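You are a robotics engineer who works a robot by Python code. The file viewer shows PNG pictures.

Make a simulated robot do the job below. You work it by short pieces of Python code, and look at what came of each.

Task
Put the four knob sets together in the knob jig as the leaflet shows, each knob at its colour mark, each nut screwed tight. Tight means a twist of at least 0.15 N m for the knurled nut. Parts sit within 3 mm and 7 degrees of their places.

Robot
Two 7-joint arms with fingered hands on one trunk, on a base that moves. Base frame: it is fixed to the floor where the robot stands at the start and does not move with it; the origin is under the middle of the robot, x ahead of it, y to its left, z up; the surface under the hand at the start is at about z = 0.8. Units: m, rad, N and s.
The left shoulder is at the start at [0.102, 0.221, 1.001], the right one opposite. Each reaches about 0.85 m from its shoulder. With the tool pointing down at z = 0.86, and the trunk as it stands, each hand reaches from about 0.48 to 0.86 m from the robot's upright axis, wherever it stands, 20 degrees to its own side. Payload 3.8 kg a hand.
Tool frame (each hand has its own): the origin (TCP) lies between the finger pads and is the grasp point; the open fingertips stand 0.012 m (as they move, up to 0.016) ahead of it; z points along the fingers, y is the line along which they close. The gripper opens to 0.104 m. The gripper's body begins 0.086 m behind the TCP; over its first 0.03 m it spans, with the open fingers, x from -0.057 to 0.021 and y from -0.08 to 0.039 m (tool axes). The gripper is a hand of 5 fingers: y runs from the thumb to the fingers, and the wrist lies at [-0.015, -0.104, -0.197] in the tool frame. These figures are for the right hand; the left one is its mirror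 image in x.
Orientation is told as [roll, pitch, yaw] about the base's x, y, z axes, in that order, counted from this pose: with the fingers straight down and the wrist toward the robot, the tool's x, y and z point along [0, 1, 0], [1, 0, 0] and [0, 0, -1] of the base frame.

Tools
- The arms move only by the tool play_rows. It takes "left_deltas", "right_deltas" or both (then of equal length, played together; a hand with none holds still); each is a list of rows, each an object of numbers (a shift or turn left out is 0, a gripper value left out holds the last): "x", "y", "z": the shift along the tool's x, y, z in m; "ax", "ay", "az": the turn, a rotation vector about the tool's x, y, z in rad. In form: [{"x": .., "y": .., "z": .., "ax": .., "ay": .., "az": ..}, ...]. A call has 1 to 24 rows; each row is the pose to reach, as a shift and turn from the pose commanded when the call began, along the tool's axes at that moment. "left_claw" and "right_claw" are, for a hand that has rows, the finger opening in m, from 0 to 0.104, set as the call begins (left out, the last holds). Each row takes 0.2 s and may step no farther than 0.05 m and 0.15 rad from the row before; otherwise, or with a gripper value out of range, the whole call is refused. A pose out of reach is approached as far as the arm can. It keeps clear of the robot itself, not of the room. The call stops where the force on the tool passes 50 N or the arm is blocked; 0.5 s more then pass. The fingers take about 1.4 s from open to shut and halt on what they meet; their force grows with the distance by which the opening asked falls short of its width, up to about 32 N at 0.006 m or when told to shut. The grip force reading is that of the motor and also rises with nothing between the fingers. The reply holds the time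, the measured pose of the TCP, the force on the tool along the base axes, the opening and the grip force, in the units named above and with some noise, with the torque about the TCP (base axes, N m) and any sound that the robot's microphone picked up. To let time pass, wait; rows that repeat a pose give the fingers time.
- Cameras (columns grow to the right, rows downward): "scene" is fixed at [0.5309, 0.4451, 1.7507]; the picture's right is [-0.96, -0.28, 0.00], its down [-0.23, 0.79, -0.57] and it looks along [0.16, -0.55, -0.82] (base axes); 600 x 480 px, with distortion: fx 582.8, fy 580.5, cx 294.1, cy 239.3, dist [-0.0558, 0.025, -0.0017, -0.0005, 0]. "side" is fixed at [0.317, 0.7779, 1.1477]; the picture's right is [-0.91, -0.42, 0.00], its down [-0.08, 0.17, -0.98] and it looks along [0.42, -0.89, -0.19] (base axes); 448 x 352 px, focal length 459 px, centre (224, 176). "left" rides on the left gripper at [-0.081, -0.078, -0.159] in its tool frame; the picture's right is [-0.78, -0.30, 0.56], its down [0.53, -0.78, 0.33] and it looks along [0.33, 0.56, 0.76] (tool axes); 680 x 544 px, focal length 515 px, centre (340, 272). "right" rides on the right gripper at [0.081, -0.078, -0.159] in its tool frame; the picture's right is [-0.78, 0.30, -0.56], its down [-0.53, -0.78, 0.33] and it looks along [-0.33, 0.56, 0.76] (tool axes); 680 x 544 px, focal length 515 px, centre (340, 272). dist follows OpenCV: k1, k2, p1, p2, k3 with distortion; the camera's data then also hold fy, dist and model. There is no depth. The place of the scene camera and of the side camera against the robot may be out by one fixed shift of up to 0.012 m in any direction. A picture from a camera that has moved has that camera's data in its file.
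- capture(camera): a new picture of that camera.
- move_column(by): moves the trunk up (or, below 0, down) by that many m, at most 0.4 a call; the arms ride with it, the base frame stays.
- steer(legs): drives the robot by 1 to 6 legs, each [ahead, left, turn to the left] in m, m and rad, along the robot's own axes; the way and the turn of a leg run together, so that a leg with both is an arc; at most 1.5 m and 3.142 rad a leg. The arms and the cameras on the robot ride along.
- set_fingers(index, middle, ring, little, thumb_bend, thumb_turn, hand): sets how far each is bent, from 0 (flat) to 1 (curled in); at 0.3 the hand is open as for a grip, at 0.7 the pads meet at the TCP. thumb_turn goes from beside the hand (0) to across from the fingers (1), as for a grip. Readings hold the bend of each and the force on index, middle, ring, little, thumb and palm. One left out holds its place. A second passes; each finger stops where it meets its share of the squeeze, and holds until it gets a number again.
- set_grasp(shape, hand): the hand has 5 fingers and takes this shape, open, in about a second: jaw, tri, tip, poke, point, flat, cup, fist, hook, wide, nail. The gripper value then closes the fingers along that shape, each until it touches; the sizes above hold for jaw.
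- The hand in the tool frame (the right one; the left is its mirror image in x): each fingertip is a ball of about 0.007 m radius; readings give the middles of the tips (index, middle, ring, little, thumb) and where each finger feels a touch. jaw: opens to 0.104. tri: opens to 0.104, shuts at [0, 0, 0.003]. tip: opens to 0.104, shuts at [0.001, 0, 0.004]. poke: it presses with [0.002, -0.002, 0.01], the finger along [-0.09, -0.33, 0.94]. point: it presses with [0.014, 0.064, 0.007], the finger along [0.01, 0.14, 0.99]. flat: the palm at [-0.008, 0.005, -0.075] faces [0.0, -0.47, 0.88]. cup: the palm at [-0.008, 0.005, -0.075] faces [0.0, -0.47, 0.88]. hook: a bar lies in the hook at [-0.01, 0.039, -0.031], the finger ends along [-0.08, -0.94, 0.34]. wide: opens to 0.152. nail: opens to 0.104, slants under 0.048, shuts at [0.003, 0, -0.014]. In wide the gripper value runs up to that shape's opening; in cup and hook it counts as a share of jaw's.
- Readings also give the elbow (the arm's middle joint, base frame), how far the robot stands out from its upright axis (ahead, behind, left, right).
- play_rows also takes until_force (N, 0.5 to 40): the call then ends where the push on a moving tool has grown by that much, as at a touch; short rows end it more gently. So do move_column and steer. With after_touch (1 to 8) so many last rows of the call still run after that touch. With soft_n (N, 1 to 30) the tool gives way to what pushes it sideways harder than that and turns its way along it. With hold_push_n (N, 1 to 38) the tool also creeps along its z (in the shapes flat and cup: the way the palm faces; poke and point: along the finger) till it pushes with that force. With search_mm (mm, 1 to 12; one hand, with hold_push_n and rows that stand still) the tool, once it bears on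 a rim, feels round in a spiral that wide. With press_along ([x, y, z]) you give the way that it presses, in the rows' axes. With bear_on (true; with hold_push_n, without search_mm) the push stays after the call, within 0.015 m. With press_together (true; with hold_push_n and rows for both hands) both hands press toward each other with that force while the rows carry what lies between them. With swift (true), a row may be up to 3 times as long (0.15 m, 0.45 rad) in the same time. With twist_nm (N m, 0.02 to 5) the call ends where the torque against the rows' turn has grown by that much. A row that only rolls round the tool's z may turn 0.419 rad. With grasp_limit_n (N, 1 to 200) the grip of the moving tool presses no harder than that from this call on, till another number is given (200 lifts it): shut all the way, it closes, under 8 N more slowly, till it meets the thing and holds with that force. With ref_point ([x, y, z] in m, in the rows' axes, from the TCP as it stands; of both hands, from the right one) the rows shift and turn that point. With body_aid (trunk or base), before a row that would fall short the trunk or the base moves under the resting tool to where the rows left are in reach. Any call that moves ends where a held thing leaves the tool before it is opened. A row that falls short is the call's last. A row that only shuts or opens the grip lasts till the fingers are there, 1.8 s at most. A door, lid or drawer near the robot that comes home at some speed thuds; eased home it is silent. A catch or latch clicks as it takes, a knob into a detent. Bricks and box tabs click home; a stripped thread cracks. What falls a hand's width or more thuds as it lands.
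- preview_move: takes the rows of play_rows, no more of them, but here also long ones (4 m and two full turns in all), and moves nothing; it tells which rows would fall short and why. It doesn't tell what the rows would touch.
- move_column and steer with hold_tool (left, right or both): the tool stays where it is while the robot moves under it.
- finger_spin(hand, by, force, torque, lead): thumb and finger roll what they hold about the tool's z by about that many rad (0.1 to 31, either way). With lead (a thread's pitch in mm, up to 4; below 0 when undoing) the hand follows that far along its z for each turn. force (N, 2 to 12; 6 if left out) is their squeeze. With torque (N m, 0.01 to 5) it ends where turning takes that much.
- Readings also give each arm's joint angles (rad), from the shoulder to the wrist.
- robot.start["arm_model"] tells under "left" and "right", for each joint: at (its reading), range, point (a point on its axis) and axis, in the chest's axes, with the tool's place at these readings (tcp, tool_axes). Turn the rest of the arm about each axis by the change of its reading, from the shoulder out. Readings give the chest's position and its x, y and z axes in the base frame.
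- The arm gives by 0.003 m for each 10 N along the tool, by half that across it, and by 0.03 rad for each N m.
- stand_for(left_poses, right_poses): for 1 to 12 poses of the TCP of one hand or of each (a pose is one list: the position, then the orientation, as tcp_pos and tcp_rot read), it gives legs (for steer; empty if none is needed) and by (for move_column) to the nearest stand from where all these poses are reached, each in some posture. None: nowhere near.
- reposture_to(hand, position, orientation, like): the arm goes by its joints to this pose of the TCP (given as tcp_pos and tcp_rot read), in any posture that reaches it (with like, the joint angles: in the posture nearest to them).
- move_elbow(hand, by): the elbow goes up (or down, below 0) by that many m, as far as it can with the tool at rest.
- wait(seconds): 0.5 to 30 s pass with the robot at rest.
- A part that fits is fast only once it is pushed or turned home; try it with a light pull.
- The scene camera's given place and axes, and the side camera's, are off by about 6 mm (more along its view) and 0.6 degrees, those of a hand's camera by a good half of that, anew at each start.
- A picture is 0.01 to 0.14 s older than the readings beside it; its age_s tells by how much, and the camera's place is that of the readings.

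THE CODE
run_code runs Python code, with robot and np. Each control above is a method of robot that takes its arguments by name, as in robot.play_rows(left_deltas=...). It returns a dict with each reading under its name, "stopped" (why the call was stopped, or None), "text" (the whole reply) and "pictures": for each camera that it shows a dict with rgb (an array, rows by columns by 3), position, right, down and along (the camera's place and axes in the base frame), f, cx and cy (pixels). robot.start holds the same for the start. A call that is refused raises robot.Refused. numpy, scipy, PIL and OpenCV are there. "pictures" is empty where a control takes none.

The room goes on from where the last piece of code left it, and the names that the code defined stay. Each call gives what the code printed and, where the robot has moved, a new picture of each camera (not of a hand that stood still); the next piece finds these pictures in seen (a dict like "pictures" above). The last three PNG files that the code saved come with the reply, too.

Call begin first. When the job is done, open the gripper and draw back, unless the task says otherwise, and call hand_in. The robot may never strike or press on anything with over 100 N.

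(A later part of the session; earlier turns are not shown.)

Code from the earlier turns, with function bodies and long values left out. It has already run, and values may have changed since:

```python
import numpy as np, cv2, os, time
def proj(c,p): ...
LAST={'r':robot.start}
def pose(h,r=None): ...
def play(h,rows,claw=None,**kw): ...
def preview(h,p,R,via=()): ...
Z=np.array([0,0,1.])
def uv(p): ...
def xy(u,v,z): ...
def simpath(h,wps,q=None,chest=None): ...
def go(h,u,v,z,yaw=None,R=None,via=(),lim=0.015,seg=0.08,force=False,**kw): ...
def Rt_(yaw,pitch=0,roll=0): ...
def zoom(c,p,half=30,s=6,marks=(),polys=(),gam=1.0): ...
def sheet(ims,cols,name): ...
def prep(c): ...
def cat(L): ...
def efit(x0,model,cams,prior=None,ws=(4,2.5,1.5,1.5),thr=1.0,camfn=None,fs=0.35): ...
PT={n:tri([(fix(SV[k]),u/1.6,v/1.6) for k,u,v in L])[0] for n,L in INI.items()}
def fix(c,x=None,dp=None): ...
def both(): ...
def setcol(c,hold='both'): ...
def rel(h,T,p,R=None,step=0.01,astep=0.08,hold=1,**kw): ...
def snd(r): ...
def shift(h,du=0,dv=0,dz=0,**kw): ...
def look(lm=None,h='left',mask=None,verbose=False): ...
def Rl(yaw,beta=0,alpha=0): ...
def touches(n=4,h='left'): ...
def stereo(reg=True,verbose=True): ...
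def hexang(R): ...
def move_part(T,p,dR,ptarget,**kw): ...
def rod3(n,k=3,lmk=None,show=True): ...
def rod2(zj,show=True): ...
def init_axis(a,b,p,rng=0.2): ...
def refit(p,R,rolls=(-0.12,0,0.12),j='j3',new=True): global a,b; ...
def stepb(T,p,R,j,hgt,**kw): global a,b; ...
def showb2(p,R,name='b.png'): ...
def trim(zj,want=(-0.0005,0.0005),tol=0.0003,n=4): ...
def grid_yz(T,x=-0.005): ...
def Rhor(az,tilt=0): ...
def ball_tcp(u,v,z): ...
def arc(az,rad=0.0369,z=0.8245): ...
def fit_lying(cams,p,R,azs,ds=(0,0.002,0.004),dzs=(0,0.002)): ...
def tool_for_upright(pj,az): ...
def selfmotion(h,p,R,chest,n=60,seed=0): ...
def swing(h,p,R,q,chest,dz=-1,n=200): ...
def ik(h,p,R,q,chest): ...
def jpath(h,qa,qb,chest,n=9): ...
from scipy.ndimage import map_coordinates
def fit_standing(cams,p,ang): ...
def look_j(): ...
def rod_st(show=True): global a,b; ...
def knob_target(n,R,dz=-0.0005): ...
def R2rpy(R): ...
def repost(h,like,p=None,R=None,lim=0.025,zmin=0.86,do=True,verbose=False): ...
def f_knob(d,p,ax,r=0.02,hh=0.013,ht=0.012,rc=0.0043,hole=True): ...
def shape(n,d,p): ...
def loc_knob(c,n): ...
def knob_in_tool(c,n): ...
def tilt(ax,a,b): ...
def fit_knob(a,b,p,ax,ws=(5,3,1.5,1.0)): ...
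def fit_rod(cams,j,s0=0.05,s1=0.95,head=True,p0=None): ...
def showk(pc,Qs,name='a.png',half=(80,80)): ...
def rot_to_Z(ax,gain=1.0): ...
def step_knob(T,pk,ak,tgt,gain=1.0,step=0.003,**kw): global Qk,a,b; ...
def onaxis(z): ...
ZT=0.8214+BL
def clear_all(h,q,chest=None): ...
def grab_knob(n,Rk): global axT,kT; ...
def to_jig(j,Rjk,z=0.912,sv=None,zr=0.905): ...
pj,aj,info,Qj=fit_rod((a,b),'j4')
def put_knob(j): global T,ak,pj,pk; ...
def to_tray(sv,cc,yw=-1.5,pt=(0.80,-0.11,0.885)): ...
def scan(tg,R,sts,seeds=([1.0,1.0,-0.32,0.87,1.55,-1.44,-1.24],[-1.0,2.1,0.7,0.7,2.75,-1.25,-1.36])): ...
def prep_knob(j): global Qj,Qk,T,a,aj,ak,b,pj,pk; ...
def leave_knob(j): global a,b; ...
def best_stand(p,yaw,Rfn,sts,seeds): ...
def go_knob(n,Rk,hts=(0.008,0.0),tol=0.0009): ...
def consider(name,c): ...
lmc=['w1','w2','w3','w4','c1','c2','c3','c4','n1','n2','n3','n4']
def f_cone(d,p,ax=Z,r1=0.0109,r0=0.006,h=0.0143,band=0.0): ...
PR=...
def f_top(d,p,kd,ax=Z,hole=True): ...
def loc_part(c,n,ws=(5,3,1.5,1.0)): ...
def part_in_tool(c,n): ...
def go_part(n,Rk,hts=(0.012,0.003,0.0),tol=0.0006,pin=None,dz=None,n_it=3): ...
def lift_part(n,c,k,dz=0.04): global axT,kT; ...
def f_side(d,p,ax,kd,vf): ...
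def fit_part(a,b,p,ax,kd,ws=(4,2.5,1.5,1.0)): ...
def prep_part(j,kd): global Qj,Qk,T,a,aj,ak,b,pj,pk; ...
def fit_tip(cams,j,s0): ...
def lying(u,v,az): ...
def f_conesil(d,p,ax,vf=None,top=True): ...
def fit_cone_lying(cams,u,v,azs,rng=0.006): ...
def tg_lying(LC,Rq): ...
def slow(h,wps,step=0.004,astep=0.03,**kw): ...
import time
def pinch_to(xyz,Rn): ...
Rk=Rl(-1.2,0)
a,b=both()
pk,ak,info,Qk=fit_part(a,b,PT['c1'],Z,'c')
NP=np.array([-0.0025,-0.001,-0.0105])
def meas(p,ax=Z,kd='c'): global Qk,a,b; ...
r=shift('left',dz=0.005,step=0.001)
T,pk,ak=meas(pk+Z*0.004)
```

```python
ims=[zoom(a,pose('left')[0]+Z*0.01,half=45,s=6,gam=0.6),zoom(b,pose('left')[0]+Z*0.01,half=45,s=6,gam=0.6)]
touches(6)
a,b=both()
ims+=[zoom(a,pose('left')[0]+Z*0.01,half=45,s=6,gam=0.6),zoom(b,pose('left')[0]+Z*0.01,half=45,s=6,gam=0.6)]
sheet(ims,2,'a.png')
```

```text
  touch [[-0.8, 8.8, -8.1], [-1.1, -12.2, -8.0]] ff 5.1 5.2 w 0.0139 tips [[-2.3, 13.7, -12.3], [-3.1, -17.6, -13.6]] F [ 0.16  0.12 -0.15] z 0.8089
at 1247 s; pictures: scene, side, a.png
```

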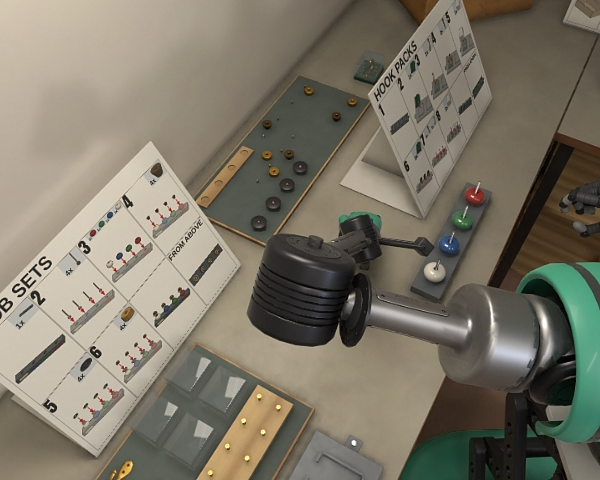

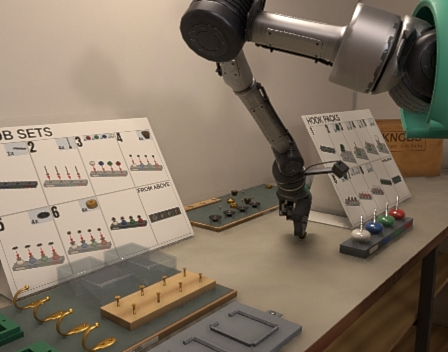

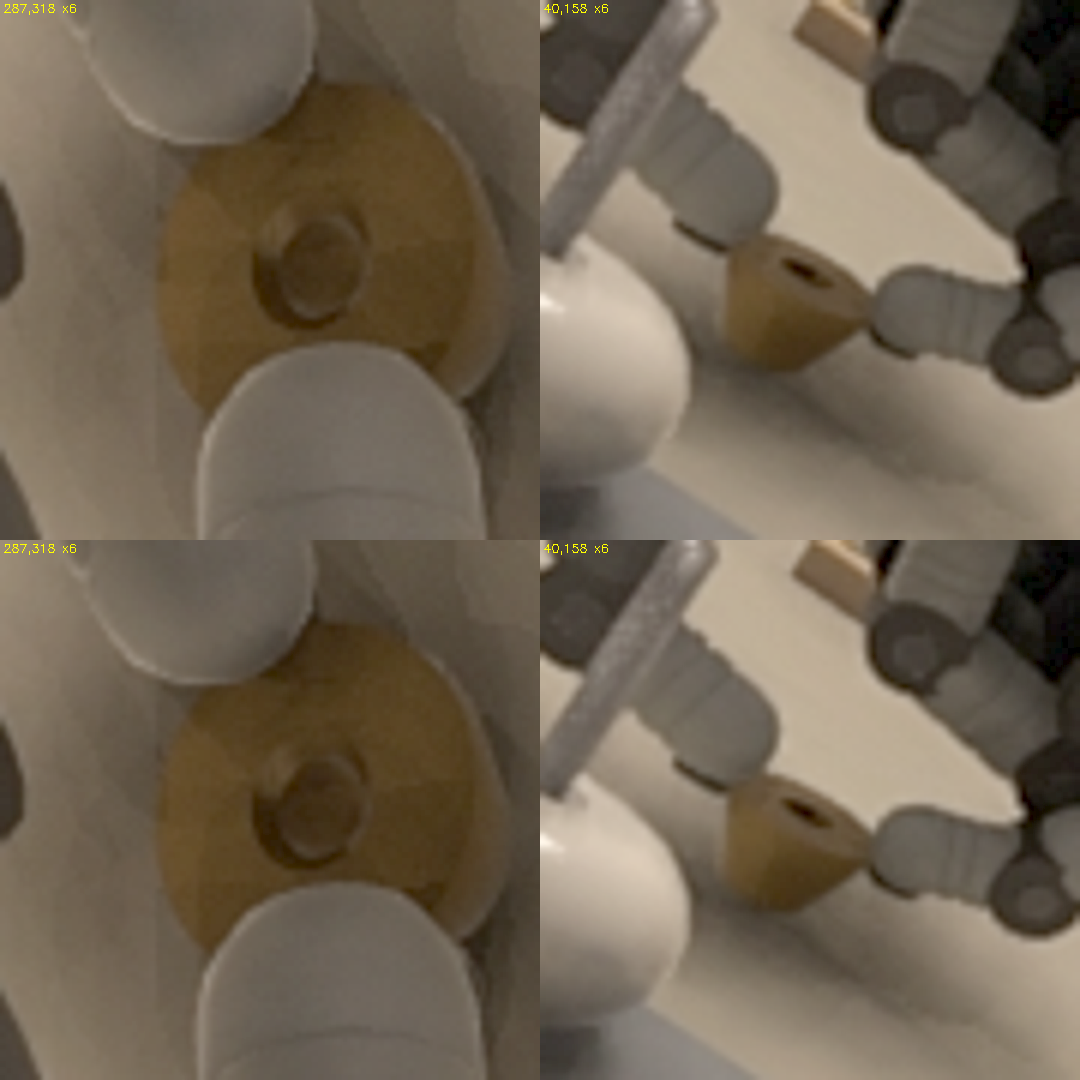

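```python
def fmask(c,ref,rad=0.0078):
    """mask of the left thumb and index tips in picture c (ref = left picture with tips)"""
    d=fix(c);T=fix(ref)['T'];m=np.zeros(np.asarray(c['rgb']).shape[:2],np.uint8);nail=ref['tips'][0][2]<-0.006
    for i,sg in((0,1),(4,-1)):
        v=np.array([0,sg*0.022,-0.003]) if nail else np.array([0,sg*0.01,-0.018])
        for s in np.linspace(0,1,8):
            p=T[0]+T[1]@(ref['tips'][i]+v*s);q=proj(d,p);z=(p-d['position'])@d['along']
            cv2.circle(m,(int(q[0]*16-8),int(q[1]*16-8)),int(16*d['f']*(rad if i==4 else rad-0.0006)/z),1,-1,shift=4)
    prep(c);o=dict(c);o['mask']=m>0;return o
def gsm(c,q,n,capv=6):
    lab=prep(c);g=np.stack([map_coordinates(lab[k],[q[:,1]+n[:,1]*0.6-0.5,q[:,0]+n[:,0]*0.6-0.5],order=1)-map_coordinates(lab[k],[q[:,1]-n[:,1]*0.6-0.5,q[:,0]-n[:,0]*0.6-0.5],order=1) for k in range(3)])
    s=np.minimum(np.sqrt((g**2).sum(0)),capv)
    if c.get('mask') is not None:
        H,W=c['mask'].shape;s=np.where(c['mask'][np.clip(q[:,1].astype(int),0,H-1),np.clip(q[:,0].astype(int),0,W-1)],0.4*capv,s)
    return s.mean()
def fit_held(a,b,p,ax,kd,rng=0.0015,ws=(2.0,1.2,1.0),wt=100):
    cs=[fmask(a,a),fmask(b,a)];ds=[fix(c) for c in cs];vf=(np.array(ds[1]['position']),p,ax)
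    def mod(pp,aa,d,k):
        if k==0:
            if kd=='c':return cat([f_top(d,pp,kd,aa),f_conesil(d,pp,aa,(p,ax))])
            return f_top(d,pp,kd,aa)
        return f_side(d,pp,aa,kd,vf)
    best=None;g=np.arange(-rng,rng+1e-6,0.00075)
    for dx in g:
        for dy in g:
            for dz in g:
                pp=p+np.array([dx,dy,dz]);s=sum(gsm(c,*mod(pp,ax,d,k)) for k,(c,d) in enumerate(zip(cs,ds)))
                if best is None or s>best[0]:best=(s,pp)
    p1=best[1];m=lambda x,d,k:mod(p1+x[:3],tilt(ax,x[3],x[4]),d,k)
    x,info,sd=efit(np.zeros(5),m,cs,ws=ws,prior=lambda x:x*np.array([30,30,30,wt,wt]))
    return p1+x[:3],tilt(ax,x[3],x[4]),info,[m(x,d,k)[0] for k,d in enumerate(ds)]
T=fix(a)['T'];t0=time.time()
pk,ak,info,Qk=fit_held(a,b,T[0]+T[1]@np.array([-0.0023,-0.001,-0.0098]),Z,'c')
print(time.time()-t0,np.round(uv(pk),4),np.round(uv(ak),3),np.round(T[1].T@(pk-T[0])*1000,1),np.round(T[1].T@ak,3),info)
am=dict(a);am['rgb']=np.where(fmask(a,a)['mask'][...,None],np.asarray(a['rgb'])//2,a['rgb'])
bm=dict(b);bm['rgb']=np.where(fmask(b,a)['mask'][...,None],np.asarray(b['rgb'])//2,b['rgb'])
sheet([zoom(bm,pk+Z*0.003,half=52,s=8,gam=0.6,polys=[Qk[1]]),zoom(am,pk,half=52,s=8,gam=0.6,polys=[Qk[0]])],2,'a.png')
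```

```text
2.010153293609619 [ 0.6058 -0.0373  0.8182] [-0.067  0.029  0.997] [-2.8 -0.8 -9.3] [-0.054 -0.047 -0.997] [(73, 112, 0.23), (40, 46, 0.34)]
at 1247 s; pictures: a.png
```

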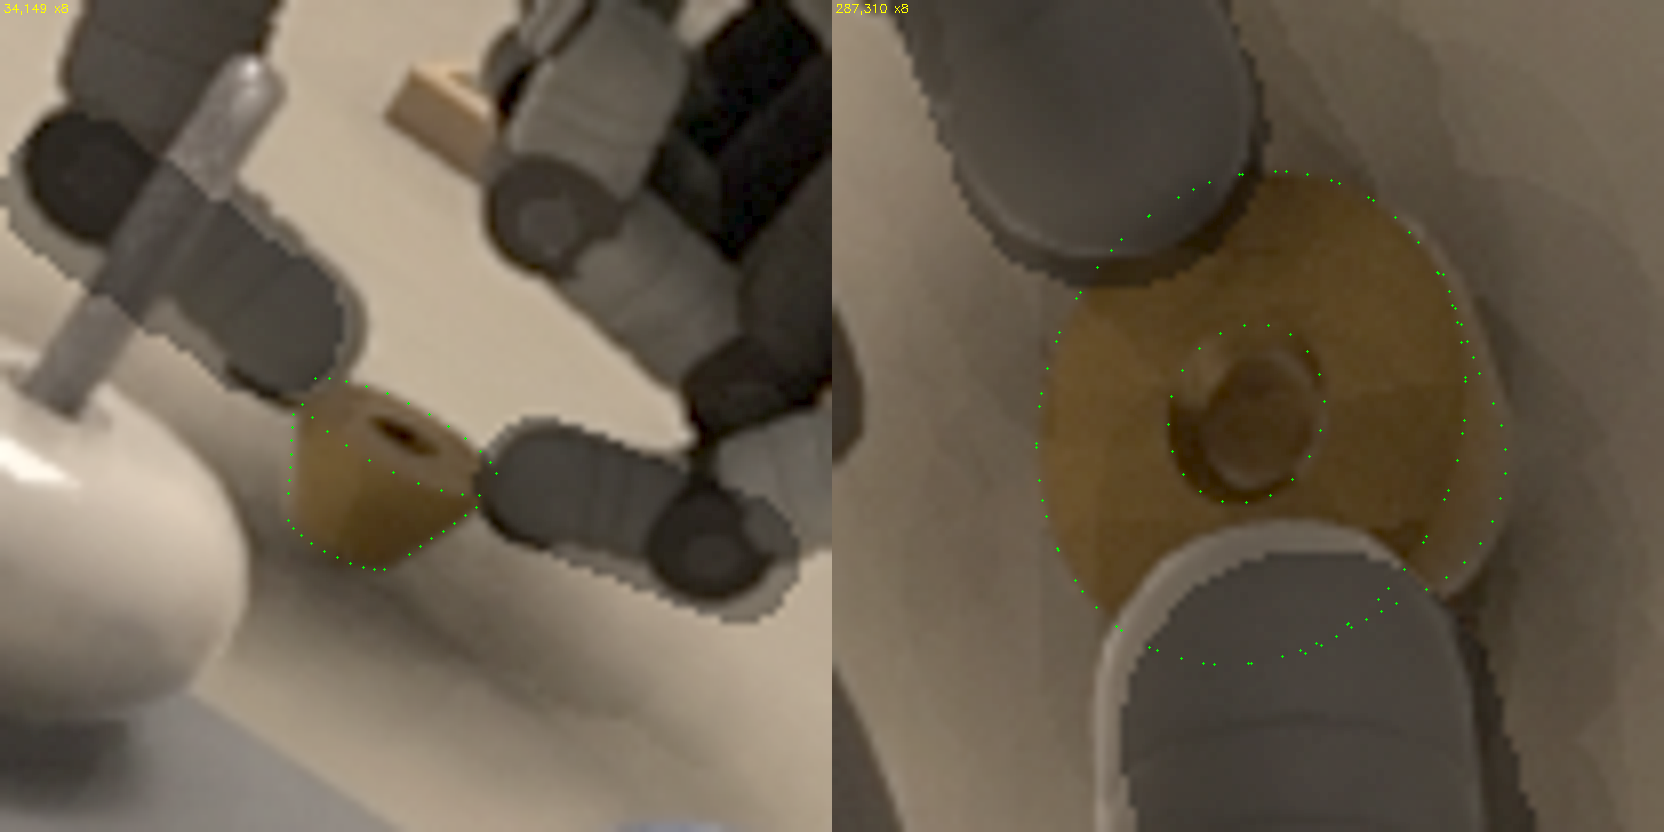

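```python
kT=T[1].T@(pk-T[0]);axT=T[1].T@ak
Rj=Rl(-1.35,0)
pj=PT['j1']+Z*0.0564
tg=onaxis(0.90)-Rj@kT
wps=[(xy(0.59,-0.038,0.85),Rk),(xy(0.53,-0.045,tg[2]),Rj),(tg,Rj)]
print(simpath('left',wps),preview('left',*wps[-1],via=wps[:-1])[:40])
ok=slow('left',wps,step=0.006,astep=0.03);touches(1)
go('right',0.355,uv(PT['j1'])[1]-0.087,0.905,R=Rt_(0.15,-0.8))
def prep_part(j,kd,show=True):
    global a,b,T,pk,ak,Qk,pj,aj,Qj,kT,axT
    a,b=stereo();T=fix(a)['T']
    pk,ak,info,Qk=fit_held(a,b,T[0]+T[1]@kT,T[1]@axT,kd);kT=T[1].T@(pk-T[0]);axT=T[1].T@ak
    print('part',np.round(uv(pk),4),np.round(uv(ak),3),info,np.round(kT*1000,1))
    pj,aj,info,Qj=fit_tip((a,b),j,{'c':0.47,'w':0.72,'n':0.76}[kd]);print('rod tip',np.round(uv(pj),4),np.round(uv(aj),3),info)
    if show:showk(pk-Z*0.012,(Qk,Qj),half=(64,64))
    print(preview('left',T[0]+(onaxis(0.85)-pk),T[1])[:30],LAST['r']['left_joint angles'])
prep_part('j1','c')
```

```text
(array([ 0.1359,  2.1231, -0.4344,  2.5133,  0.721 , -0.4522,  1.2403]), {'hook': (0.095, 'idx'), 'knob': (0.195, 'lit'), 'wall': (0.345, 'lit'), 'table': (0.113, 'wrist')}, np.float64(0.038081973272286566)) left hand would fall short: row 3 (row 3
  touch [[-0.9, 8.7, -8.4], [-1.6, -11.9, -7.6]] ff 5.2 4.9 w 0.0138 tips [[-2.3, 13.7, -12.3], [-3.1, -17.6, -13.6]] F [-0.09  0.17 -0.29] z 0.8911
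right at [ 0.3535 -0.1382  0.9046] 0.149 {'hook': (0.205, 'tip'), 'knob': (0.49, 'tip'), 'wall': (0.639, 'tip'), 'table': (0.213, 'wrist')} q [0.248, 0.562, -0.757, 2.231, 0.974, -0.471, -0.452]
  reg left [-0.7 -0.3 -0.8  1.  -0.7  0.1] [(123, 172, 0.27)]
  reg right [ 0.7  1.  -0.1 -0.1  0.5  0.5] [(70, 172, 0.29)]
part [ 0.4983 -0.0484  0.9003] [-0.079  0.032  0.996] [(62, 112, 0.28), (30, 46, 0.26)] [-3.2 -1.3 -9.5]
rod tip [ 0.4756 -0.0497  0.8769] [ 0.006 -0.     1.   ] [(22, 28, 0.72), (28, 28, 0.45)]
every row is in reach
left fin [0.124, 2.204, -0.452, 2.513, 0.74, -0.33, 1.237]
at 1255 s; pictures: scene, right, left, side, a.png
```

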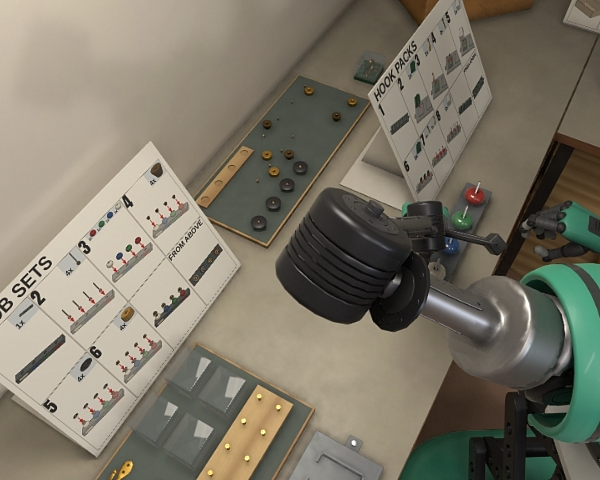

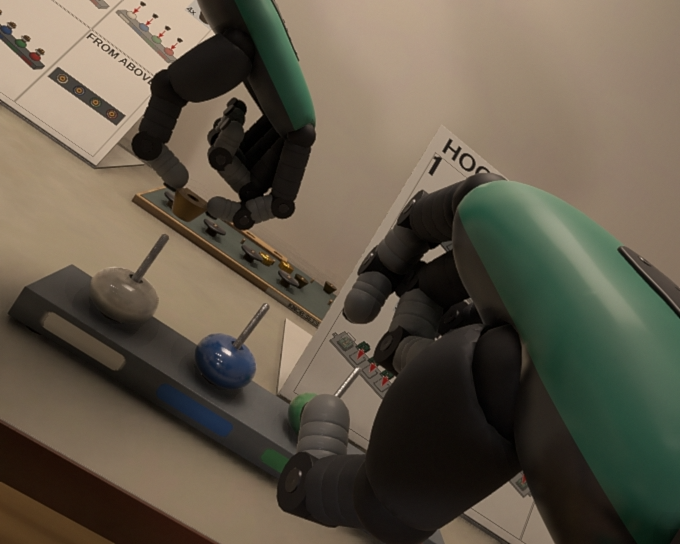

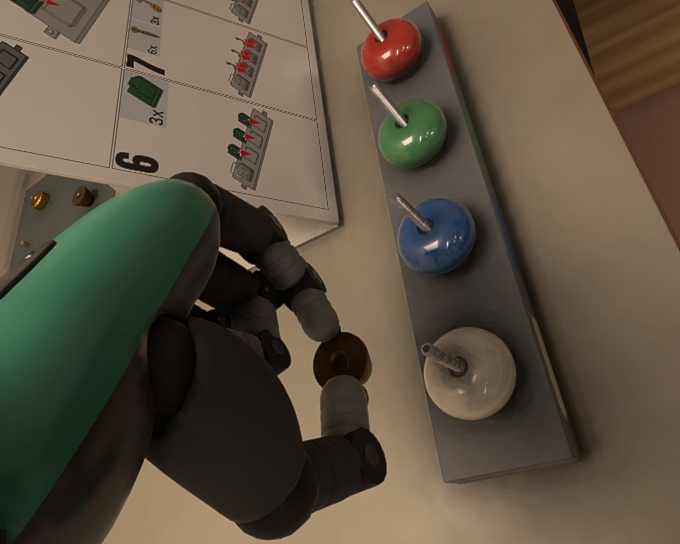

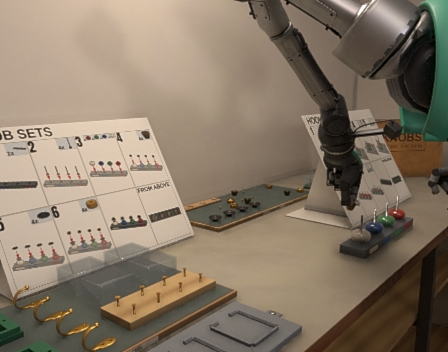

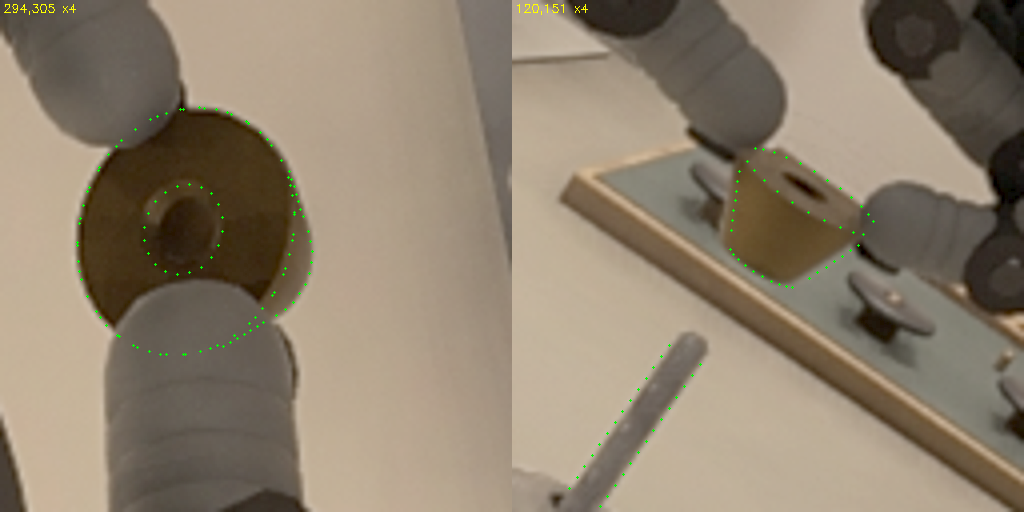

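```python
setcol(0.18);touches(1)
Rj=Rl(-1.5,0);tg=onaxis(0.90)-Rj@kT
pv=preview('left',tg,Rj);print(pv[:60],simpath('left',[(tg,Rj)]));assert pv.startswith('every')
ok=slow('left',[(tg,Rj)],step=0.004,astep=0.03);touches(1)
prep_part('j1','c')
```

```text
col 0.18 None
  touch [[-0.9, 8.5, -7.6], [-0.9, -11.9, -7.3]] ff 5.2 5.1 w 0.0138 tips [[-2.3, 13.7, -12.3], [-3.1, -17.6, -13.6]] F [-0.12  0.22 -0.11] z 0.891
every row is in reach
left fingertips at the last pose, as n (array([-0.2113,  1.9801, -0.2911,  2.4147,  0.6241, -0.3797,  1.0809]), {'hook': (0.121, 'lit'), 'knob': (0.318, 'lit'), 'wall': (0.395, 'elbow'), 'table': (0.175, 'wrist')}, np.float64(2.6343139935511996e-07))
  touch [[-1.5, 8.6, -7.7], [-0.9, -12.4, -6.8]] ff 5.3 5.0 w 0.0138 tips [[-2.3, 13.7, -12.3], [-3.1, -17.6, -13.6]] F [ 0.25 -0.4  -0.35] z 0.8902
  reg left [ 0.2 -0.2 -0.1  0.5 -0.2 -1.2] [(89, 172, 0.34)]
  reg right [-0.   0.6 -0.2  0.5 -0.  -0.1] [(67, 172, 0.25)]
part [ 0.4769 -0.0498  0.8996] [-0.074  0.006  0.997] [(67, 112, 0.24), (40, 46, 0.2)] [-2.8 -0.7 -8.9]
rod tip [ 0.4755 -0.0499  0.8769] [ 0.005 -0.002  1.   ] [(26, 28, 0.2), (28, 28, 0.48)]
every row is in reach
left fin [-0.208, 1.981, -0.293, 2.417, 0.628, -0.379, 1.08]
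at 1260 s; pictures: scene, left, side, a.png
```

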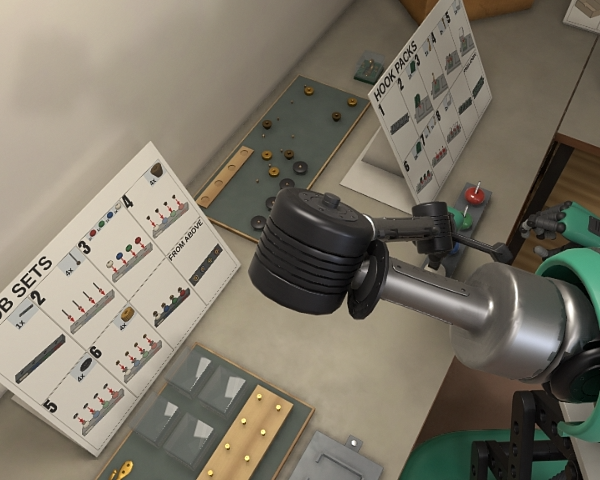

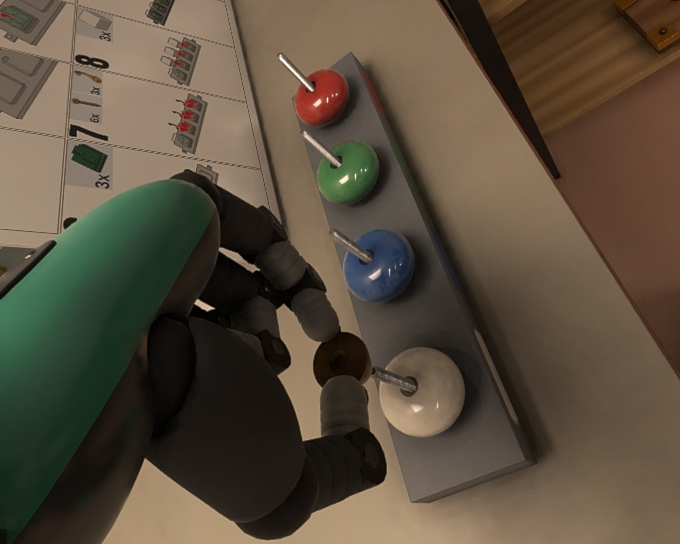

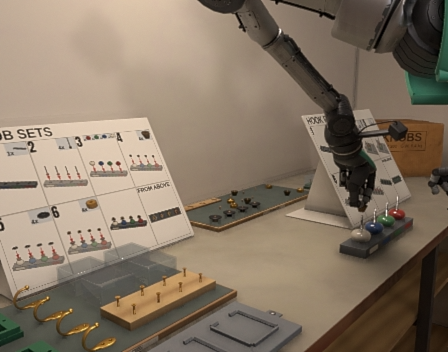

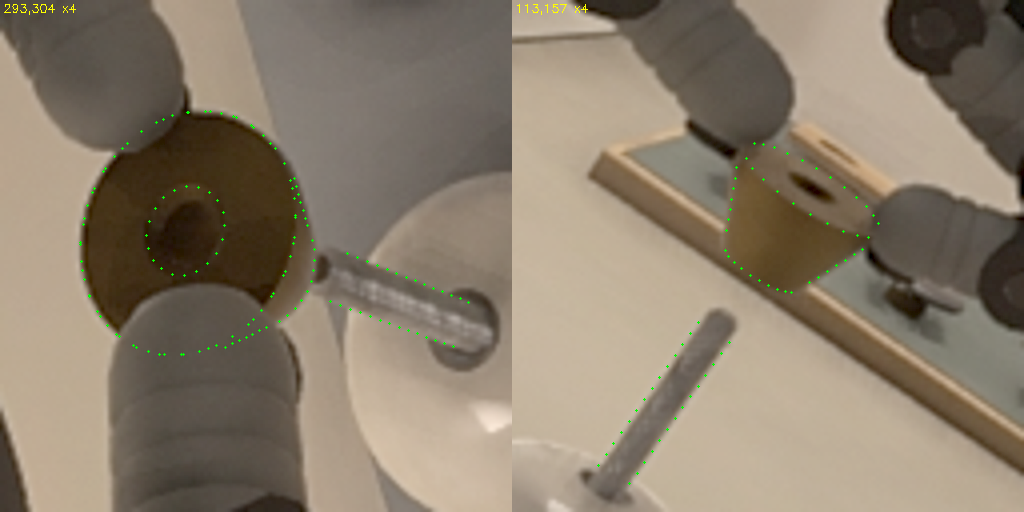

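```python
def step_part(tgt,kd,gain=0,step=0.003,**kw):
    global a,b,Qk,T,pk,ak
    r=move_part(T,pk,rot_to_Z(ak,gain),tgt,step=step,astep=0.03,**kw)
    a,b=stereo(verbose=False);T1=fix(a)['T'];M=T1[1]@T[1].T
    pk,ak,info,Qk=fit_held(a,b,T1[0]+M@(pk-T[0]),M@ak,kd,rng=0.00075,wt=250);T=T1
    bot=pk-ak*PR[kd]['h']
    print('  F',r['left_force'],'bottom-axis',np.round(uv(bot-pj)[:2]*1000,1),'top z',round(pk[2],4),'axis',np.round(uv(ak)[:2],3),info,'in tool',np.round(T[1].T@(pk-T[0])*1000,1))
    return r
def align_part(kd,gap=0.0025,tol=0.0008,n=4):
    h=PR[kd]['h']
    for i in range(n):
        g=0.8 if i==0 else (0.5 if np.hypot(*ak[:2])>0.03 else 0)
        an=rot_to_Z(ak,g)@ak
        r=step_part(onaxis(ZT+gap)+an*h,kd,gain=g,until_force=1.5)
        if r['stopped']:return False
        if np.linalg.norm((pk-ak*h-pj)[:2])<tol:return True
    return False
print(align_part('c'))
showk(pk-Z*0.008,(Qk,Qj),half=(64,64))
```

```text
F [0.5, 0.1, -1.0] bottom-axis [-2.   0.4] top z 0.8937 axis [-0.019 -0.012] [(69, 112, 0.27), (38, 46, 0.39)] in tool [-3.2 -1.  -9.5]
  F [0.0, 0.2, -0.4] bottom-axis [-0.3 -0.3] top z 0.8932 axis [-0.022 -0.004] [(67, 112, 0.22), (41, 46, 0.26)] in tool [-3.  -0.9 -9.2]
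True
at 1262 s; pictures: scene, left, side, a.png
```

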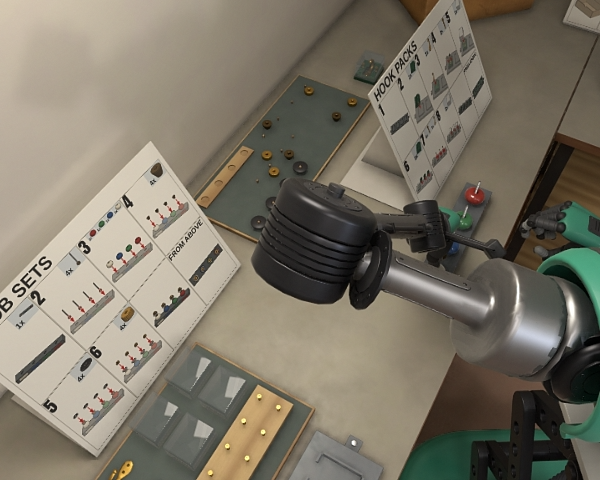

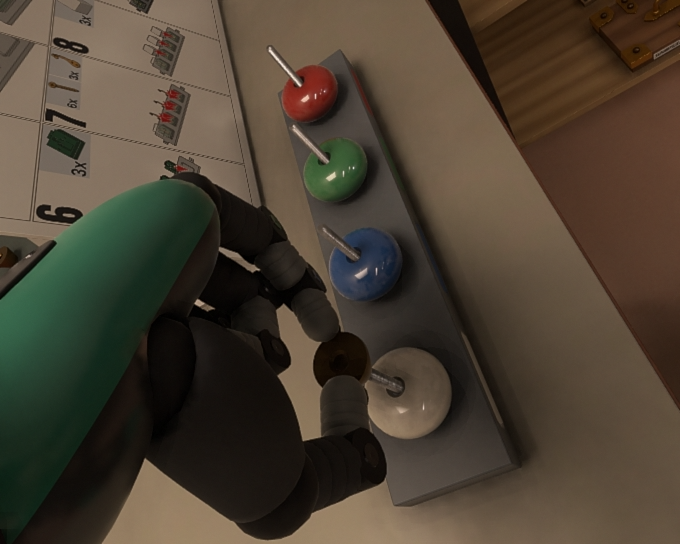

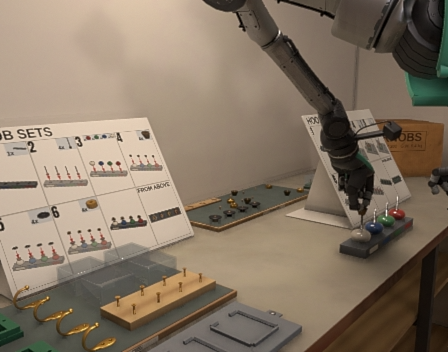

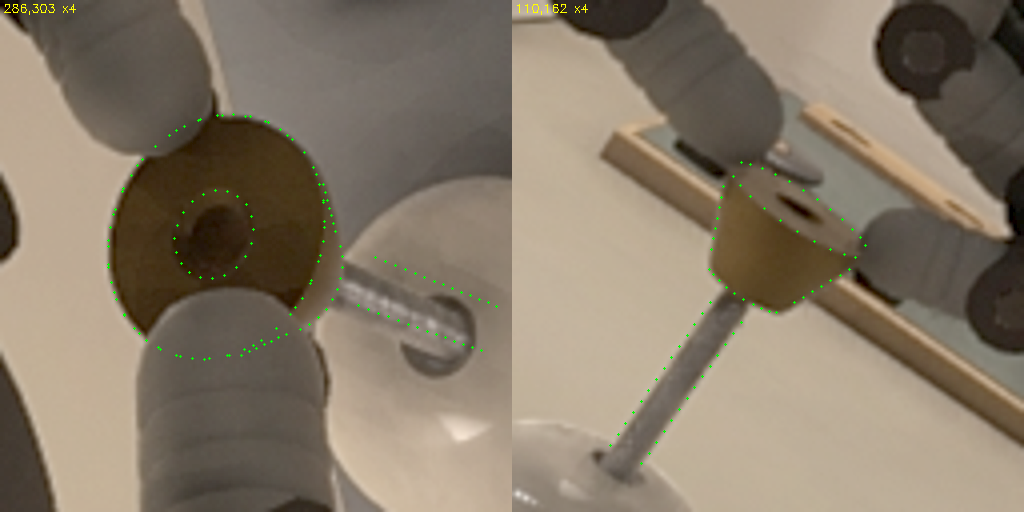

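```python
def lower_part(kd,zs,zend):
    h=PR[kd]['h']
    r=step_part(onaxis(ZT+h-0.007),kd,step=0.001,until_force=1.5)
    if r['stopped']:return False
    for zz in zs:
        r=step_part(onaxis(zz),kd,step=0.002,until_force=2)
        if r['stopped']:return False
    r=step_part(onaxis(zend),kd,step=0.001,until_force=1.5)
    return True
print(lower_part('c',(0.873,0.863),0.8595));touches(1)
showk(pk-Z*0.004,(Qk,),half=(64,64))
```

```text
F [-0.7, -0.2, -0.2] bottom-axis [1.2 0. ] top z 0.884 axis [-0.019 -0.005] [(71, 112, 0.22), (40, 46, 0.21)] in tool [-3.1 -0.9 -9.3]
  F [0.4, 0.3, 0.1] bottom-axis [0.5 0.1] top z 0.8718 axis [-0.009 -0.   ] [(65, 112, 0.29), (41, 46, 0.23)] in tool [-3.  -0.9 -9.2]
  F [0.3, 0.1, -0.8] bottom-axis [-1.3 -1. ] top z 0.8634 axis [-0.016  0.025] [(66, 112, 0.36), (39, 46, 0.34)] in tool [-3.  -0.7 -9.2]
STOP stopped in row 6 (left hand): the force on the tool changed by as much as was asked; the commanded pose now lies on the row's line, as far along as the tool got
  F [1.0, 1.0, 0.1] bottom-axis [1.3 0.4] top z 0.8594 axis [ 0.024 -0.007] [(68, 112, 0.26), (40, 46, 0.33)] in tool [-3.  -0.8 -9.1]
True
  touch [[-1.6, 9.2, -8.2], [-0.8, -11.7, -8.3]] ff 5.8 5.8 w 0.0139 tips [[-2.3, 13.7, -12.3], [-3.1, -16.8, -15.3]] F [0.01 0.14 0.61] z 0.8499
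at 1272 s; pictures: scene, left, side, a.png
```

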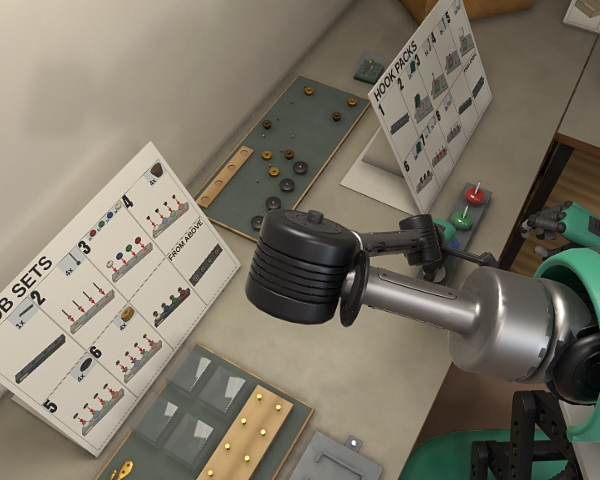

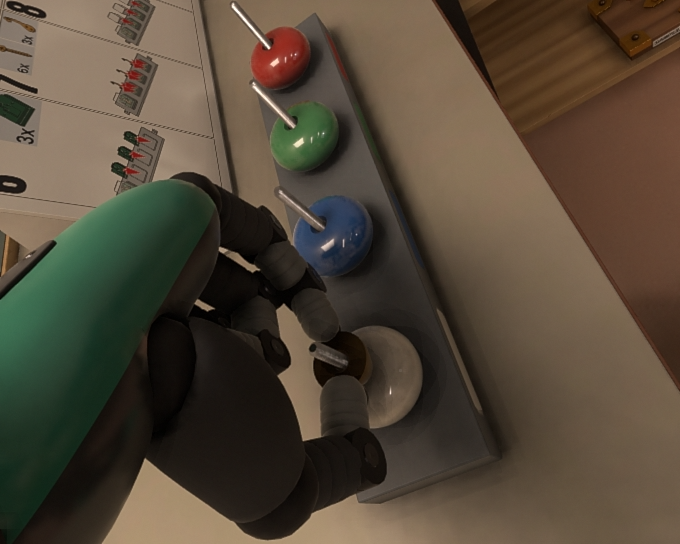

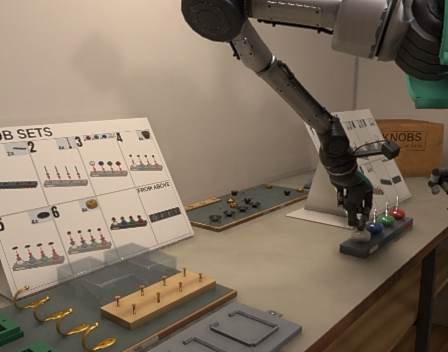

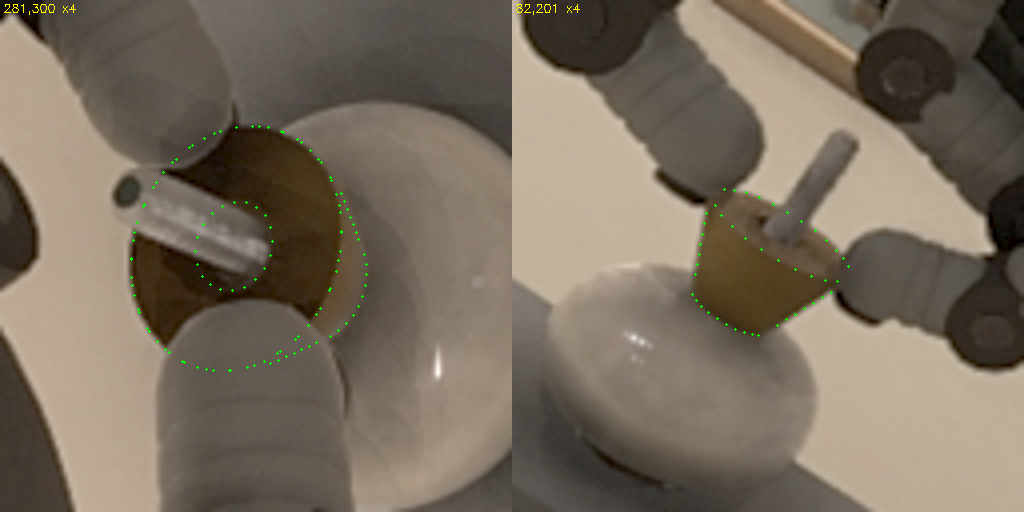

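```python
def leave_part(j,kd,claw=0.031,ztop=None):
    global a,b
    r=play('left',[{}]*3,claw=claw);snd(r)
    r=shift('left',dz=0.025,step=0.004,until_force=2)
    r=shift('left',dz=0.03,step=0.01,until_force=2)
    a,b=stereo(verbose=False);p,ax,info,Q=fit_part(a,b,onaxis(ztop or pk[2]),Z,kd);print('placed',np.round(uv(p-PT[j])[:2]*1000,1),'top z',round(p[2],4),np.round(uv(ax),3),info)
    showk(p+Z*0.002,(Q,),'b.png')
leave_part('j1','c')
print(lmc, {k:np.round(uv(v),4) for k,v in PT.items()})
```

```text
placed [ 0.2 -0.1] top z 0.8601 [-0.003  0.013  1.   ] [(58, 60, 0.27), (45, 46, 0.2)]
['w1', 'w2', 'w3', 'w4', 'c2', 'c3', 'c4', 'n1', 'n2', 'n3', 'n4'] {'white': array([ 0.8222, -0.2315,  0.8245]), 'red': array([ 0.8214, -0.2924,  0.8245]), 'blue': array([ 0.8813, -0.3241,  0.8245]), 'green': array([ 0.9003, -0.2547,  0.8245]), 'c1': array([ 0.6047, -0.0373,  0.8144]), 'c2': array([ 0.863 , -0.1836,  0.8268]), 'c3': array([ 0.9529, -0.2395,  0.8268]), 'c4': array([ 0.8289, -0.3387,  0.8268]), 'n1': array([ 0.8667, -0.1275,  0.8224]), 'n2': array([ 0.9053, -0.1611,  0.8224]), 'n3': array([ 0.9277, -0.3883,  0.8224]), 'n4': array([ 0.8211, -0.4038,  0.8224]), 'pA': array([ 0.8859, -0.0904,  0.8213]), 'pB': array([ 0.8846, -0.1394,  0.8226]), 'pC': array([ 0.8858, -0.1898,  0.8207]), 'pE': array([ 0.9423, -0.2092,  0.8216]), 'pF': array([ 0.9434, -0.2739,  0.82  ]), 'pG': array([ 0.9435, -0.338 ,  0.8193]), 'pH': array([ 0.943 , -0.4011,  0.8203]), 'w1': array([0.8225, 0.0043, 0.825 ]), 'w2': array([ 0.8229, -0.0517,  0.825 ]), 'w3': array([ 0.8234, -0.1076,  0.825 ]), 'w4': array([ 0.8238, -0.1635,  0.825 ]), 'b2': array([ 0.9527, -0.0446,  0.8237]), 'b3': array([ 0.9532, -0.0944,  0.8237]), 'b4': array([ 0.9535, -0.1445,  0.8237]), 'b1': array([0.9523, 0.0054,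 0.8237]), 'j1': array([ 0.4746, -0.0494,  0.8206]), 'j2': array([ 0.4743, -0.1198,  0.8206]), 'j3': array([ 0.4739, -0.1901,  0.8206]), 'j4': array([ 0.4735, -0.2605,  0.8206]), 'bx': array([ 0.4762, -0.0272,  0.8296])}
at 1278 s; pictures: scene, left, side, b.png
```

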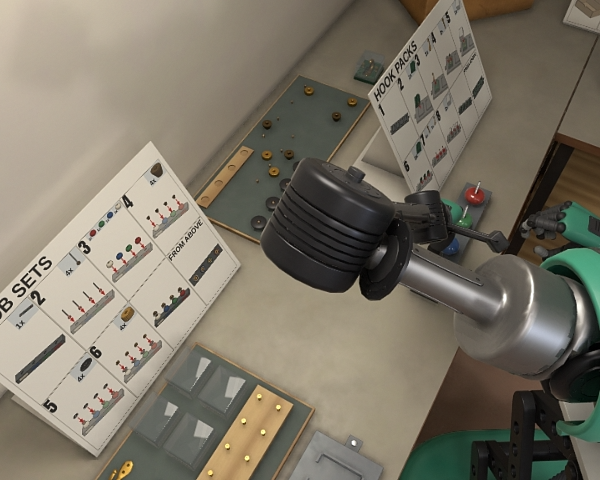

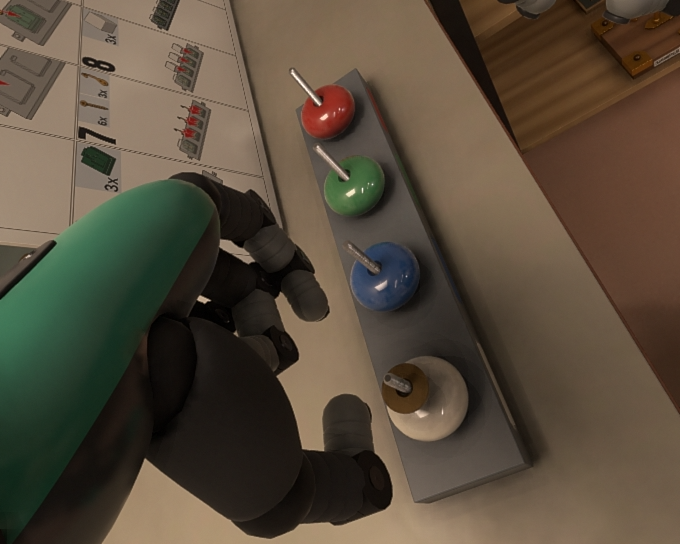

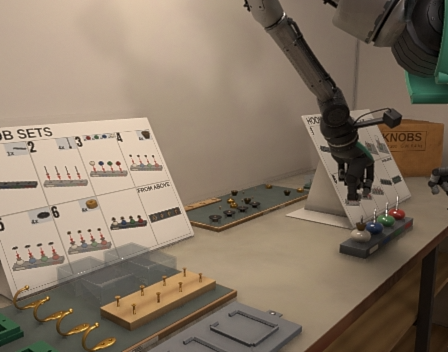

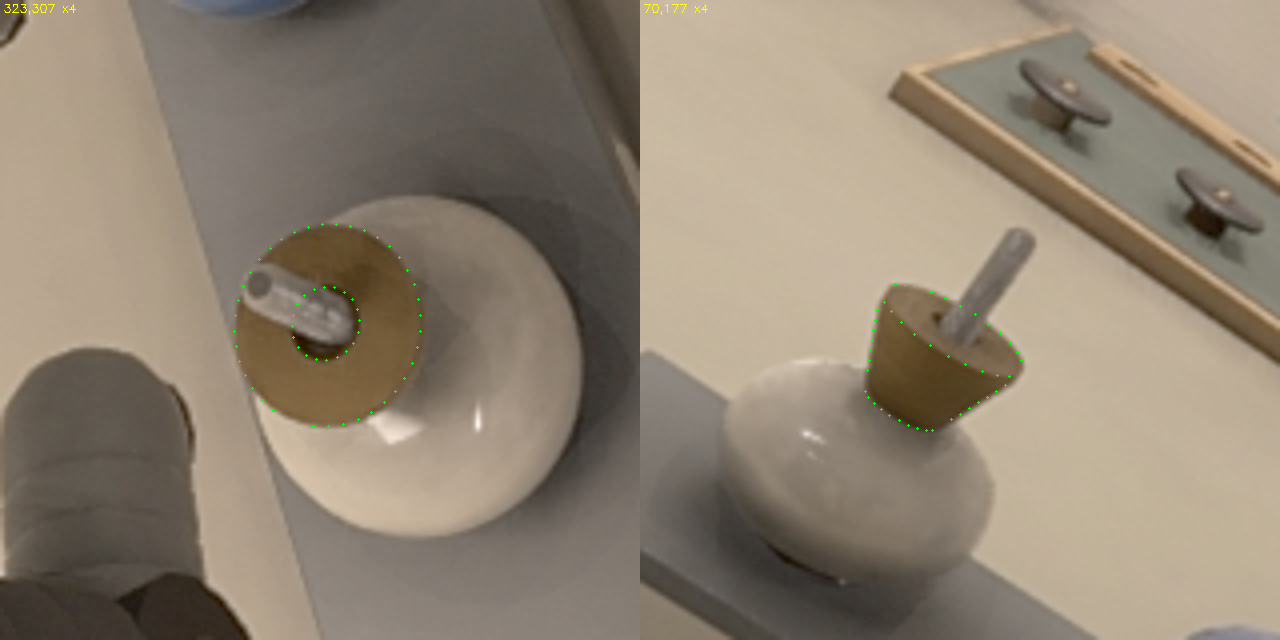

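```python
NP=np.array([-0.0027,-0.001,-0.0097])
Rk=Rl(-1.27);tg=PT['c2']-Rk@NP
scan(tg,Rk,[(0.08,v,-1.03,c) for v in (0.12,0.06,0.0) for c in (0.05,0.1)])
```

```text
(0.08, 0.12, -1.03, 0.05) [([1.28, 0.87, -0.48, 0.82, 1.21, -1.2, -0.58], 0.0, (0.052, 'cam'), (0.081, 'lit'), 0.056), ([-0.96, 2.23, 0.6, 0.83, 2.7, -0.74, -0.81], 0.0, (0.052, 'cam'), (0.081, 'lit'), 0.111)]
(0.08, 0.12, -1.03, 0.1) [([1.27, 0.74, -0.5, 0.55, 1.21, -1.09, -0.74], 0.0, (0.052, 'cam'), (0.081, 'lit'), 0.11), ([-1.15, 2.34, 0.66, 0.6, 2.86, -0.74, -0.95], 0.071, (0.054, 'cam'), (0.071, 'lit'), 0.166)]
(0.08, 0.06, -1.03, 0.05) [([1.06, 1.04, -0.38, 1.02, 1.33, -1.21, -0.57], 0.0, (0.052, 'cam'), (0.081, 'lit'), 0.048), ([-0.78, 2.05, 0.53, 1.02, 2.57, -0.72, -0.81], 0.0, (0.052, 'cam'), (0.081, 'lit'), 0.111)]
(0.08, 0.06, -1.03, 0.1) [([1.03, 0.93, -0.41, 0.84, 1.31, -1.12, -0.68], 0.0, (0.052, 'cam'), (0.081, 'lit'), 0.09), ([-1.13, 2.14, 0.63, 0.84, 2.77, -0.68, -0.96], 0.0, (0.052, 'cam'), (0.081, 'lit'), 0.109)]
(0.08, 0.0, -1.03, 0.05) [([0.8, 1.2, -0.24, 1.15, 1.49, -1.18, -0.6], 0.0, (0.052, 'cam'), (0.081, 'lit'), 0.058), ([-0.59, 1.85, 0.46, 1.15, 2.39, -0.76, -0.8], 0.0, (0.052, 'cam'), (0.081, 'lit'), 0.111)]
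(0.08, 0.0, -1.03, 0.1) [([0.79, 1.09, -0.3, 1.0, 1.45, -1.11, -0.69], 0.0, (0.052, 'cam'), (0.081, 'lit'), 0.091), ([-0.97, 1.96, 0.56, 1.0, 2.67, -0.67, -0.99], 0.0, (0.052, 'cam'), (0.081, 'lit'), 0.109)]
at 1278 s; pictures: none, as the robot has not moved
```

```python
go('right',0.33,-0.21,0.91,R=Rt_(0.15,-0.8))
to_tray(0.06,0.08,yw=-1.3,pt=(0.82,-0.12,0.875))
r=play('left',[{}]*2,claw=0.033)
go('left',*uv(tg+Z*0.035),R=Rk)
c=look(lmc,verbose=True);k,p=part_in_tool(c,'c2')
```

```text
right at [ 0.331  -0.2101  0.9093] 0.147 {'hook': (0.223, 'tip'), 'knob': (0.547, 'tip'), 'wall': (0.661, 'tip'), 'table': (0.234, 'wrist')} q [0.351, 0.717, -0.805, 1.972, 1.785, -0.353, -1.119]
left at [ 0.6198 -0.0394  0.9198] -1.45 {'hook': (0.094, 'idx'), 'knob': (0.227, 'palm'), 'wall': (0.329, 'lit'), 'table': (0.211, 'wrist')} q [-0.288, 2.368, -0.421, 2.049, 0.843, 0.194, 1.096]
col 0.11 None
left at [ 0.8192 -0.1204  0.8751] -1.298 {'hook': (0.087, 'cam'), 'knob': (0.104, 'wrist'), 'wall': (0.127, 'lit'), 'table': (0.167, 'wrist')} q [-0.737, 2.409, -0.122, 1.169, 0.387, 0.583, 1.838]
stand [ 0.0784  0.0571 -1.0239] None [0.597, 0.383, 0.636, 0.501] None
col 0.08 None
{'hook': (0.088, 'cam'), 'knob': (0.105, 'wrist'), 'wall': (0.128, 'lit'), 'table': (0.166, 'wrist')} [-0.384, 2.334, -0.349, 1.363, 0.33, 0.602, 1.765]
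left at [ 0.867  -0.185   0.8529] -1.269 {'hook': (0.053, 'cam'), 'knob': (0.129, 'wrist'), 'wall': (0.081, 'lit'), 'table': (0.142, 'wrist')} q [-0.843, 2.4, -0.089, 0.913, 0.403, 0.726, 1.885]
reg ['w4', 'c2', 'c4', 'n3'] [-0.4  0.3 -1.   0.1 -0.   0.6] [0.2 0.2 0.2 0.1]
  part in tool [-3.6 -1.5 24.6] [(60, 60, 0.16)] tcp z 0.8525 moved [ 0.1 -0.1]
at 1291 s; pictures: scene, right, left, side
```

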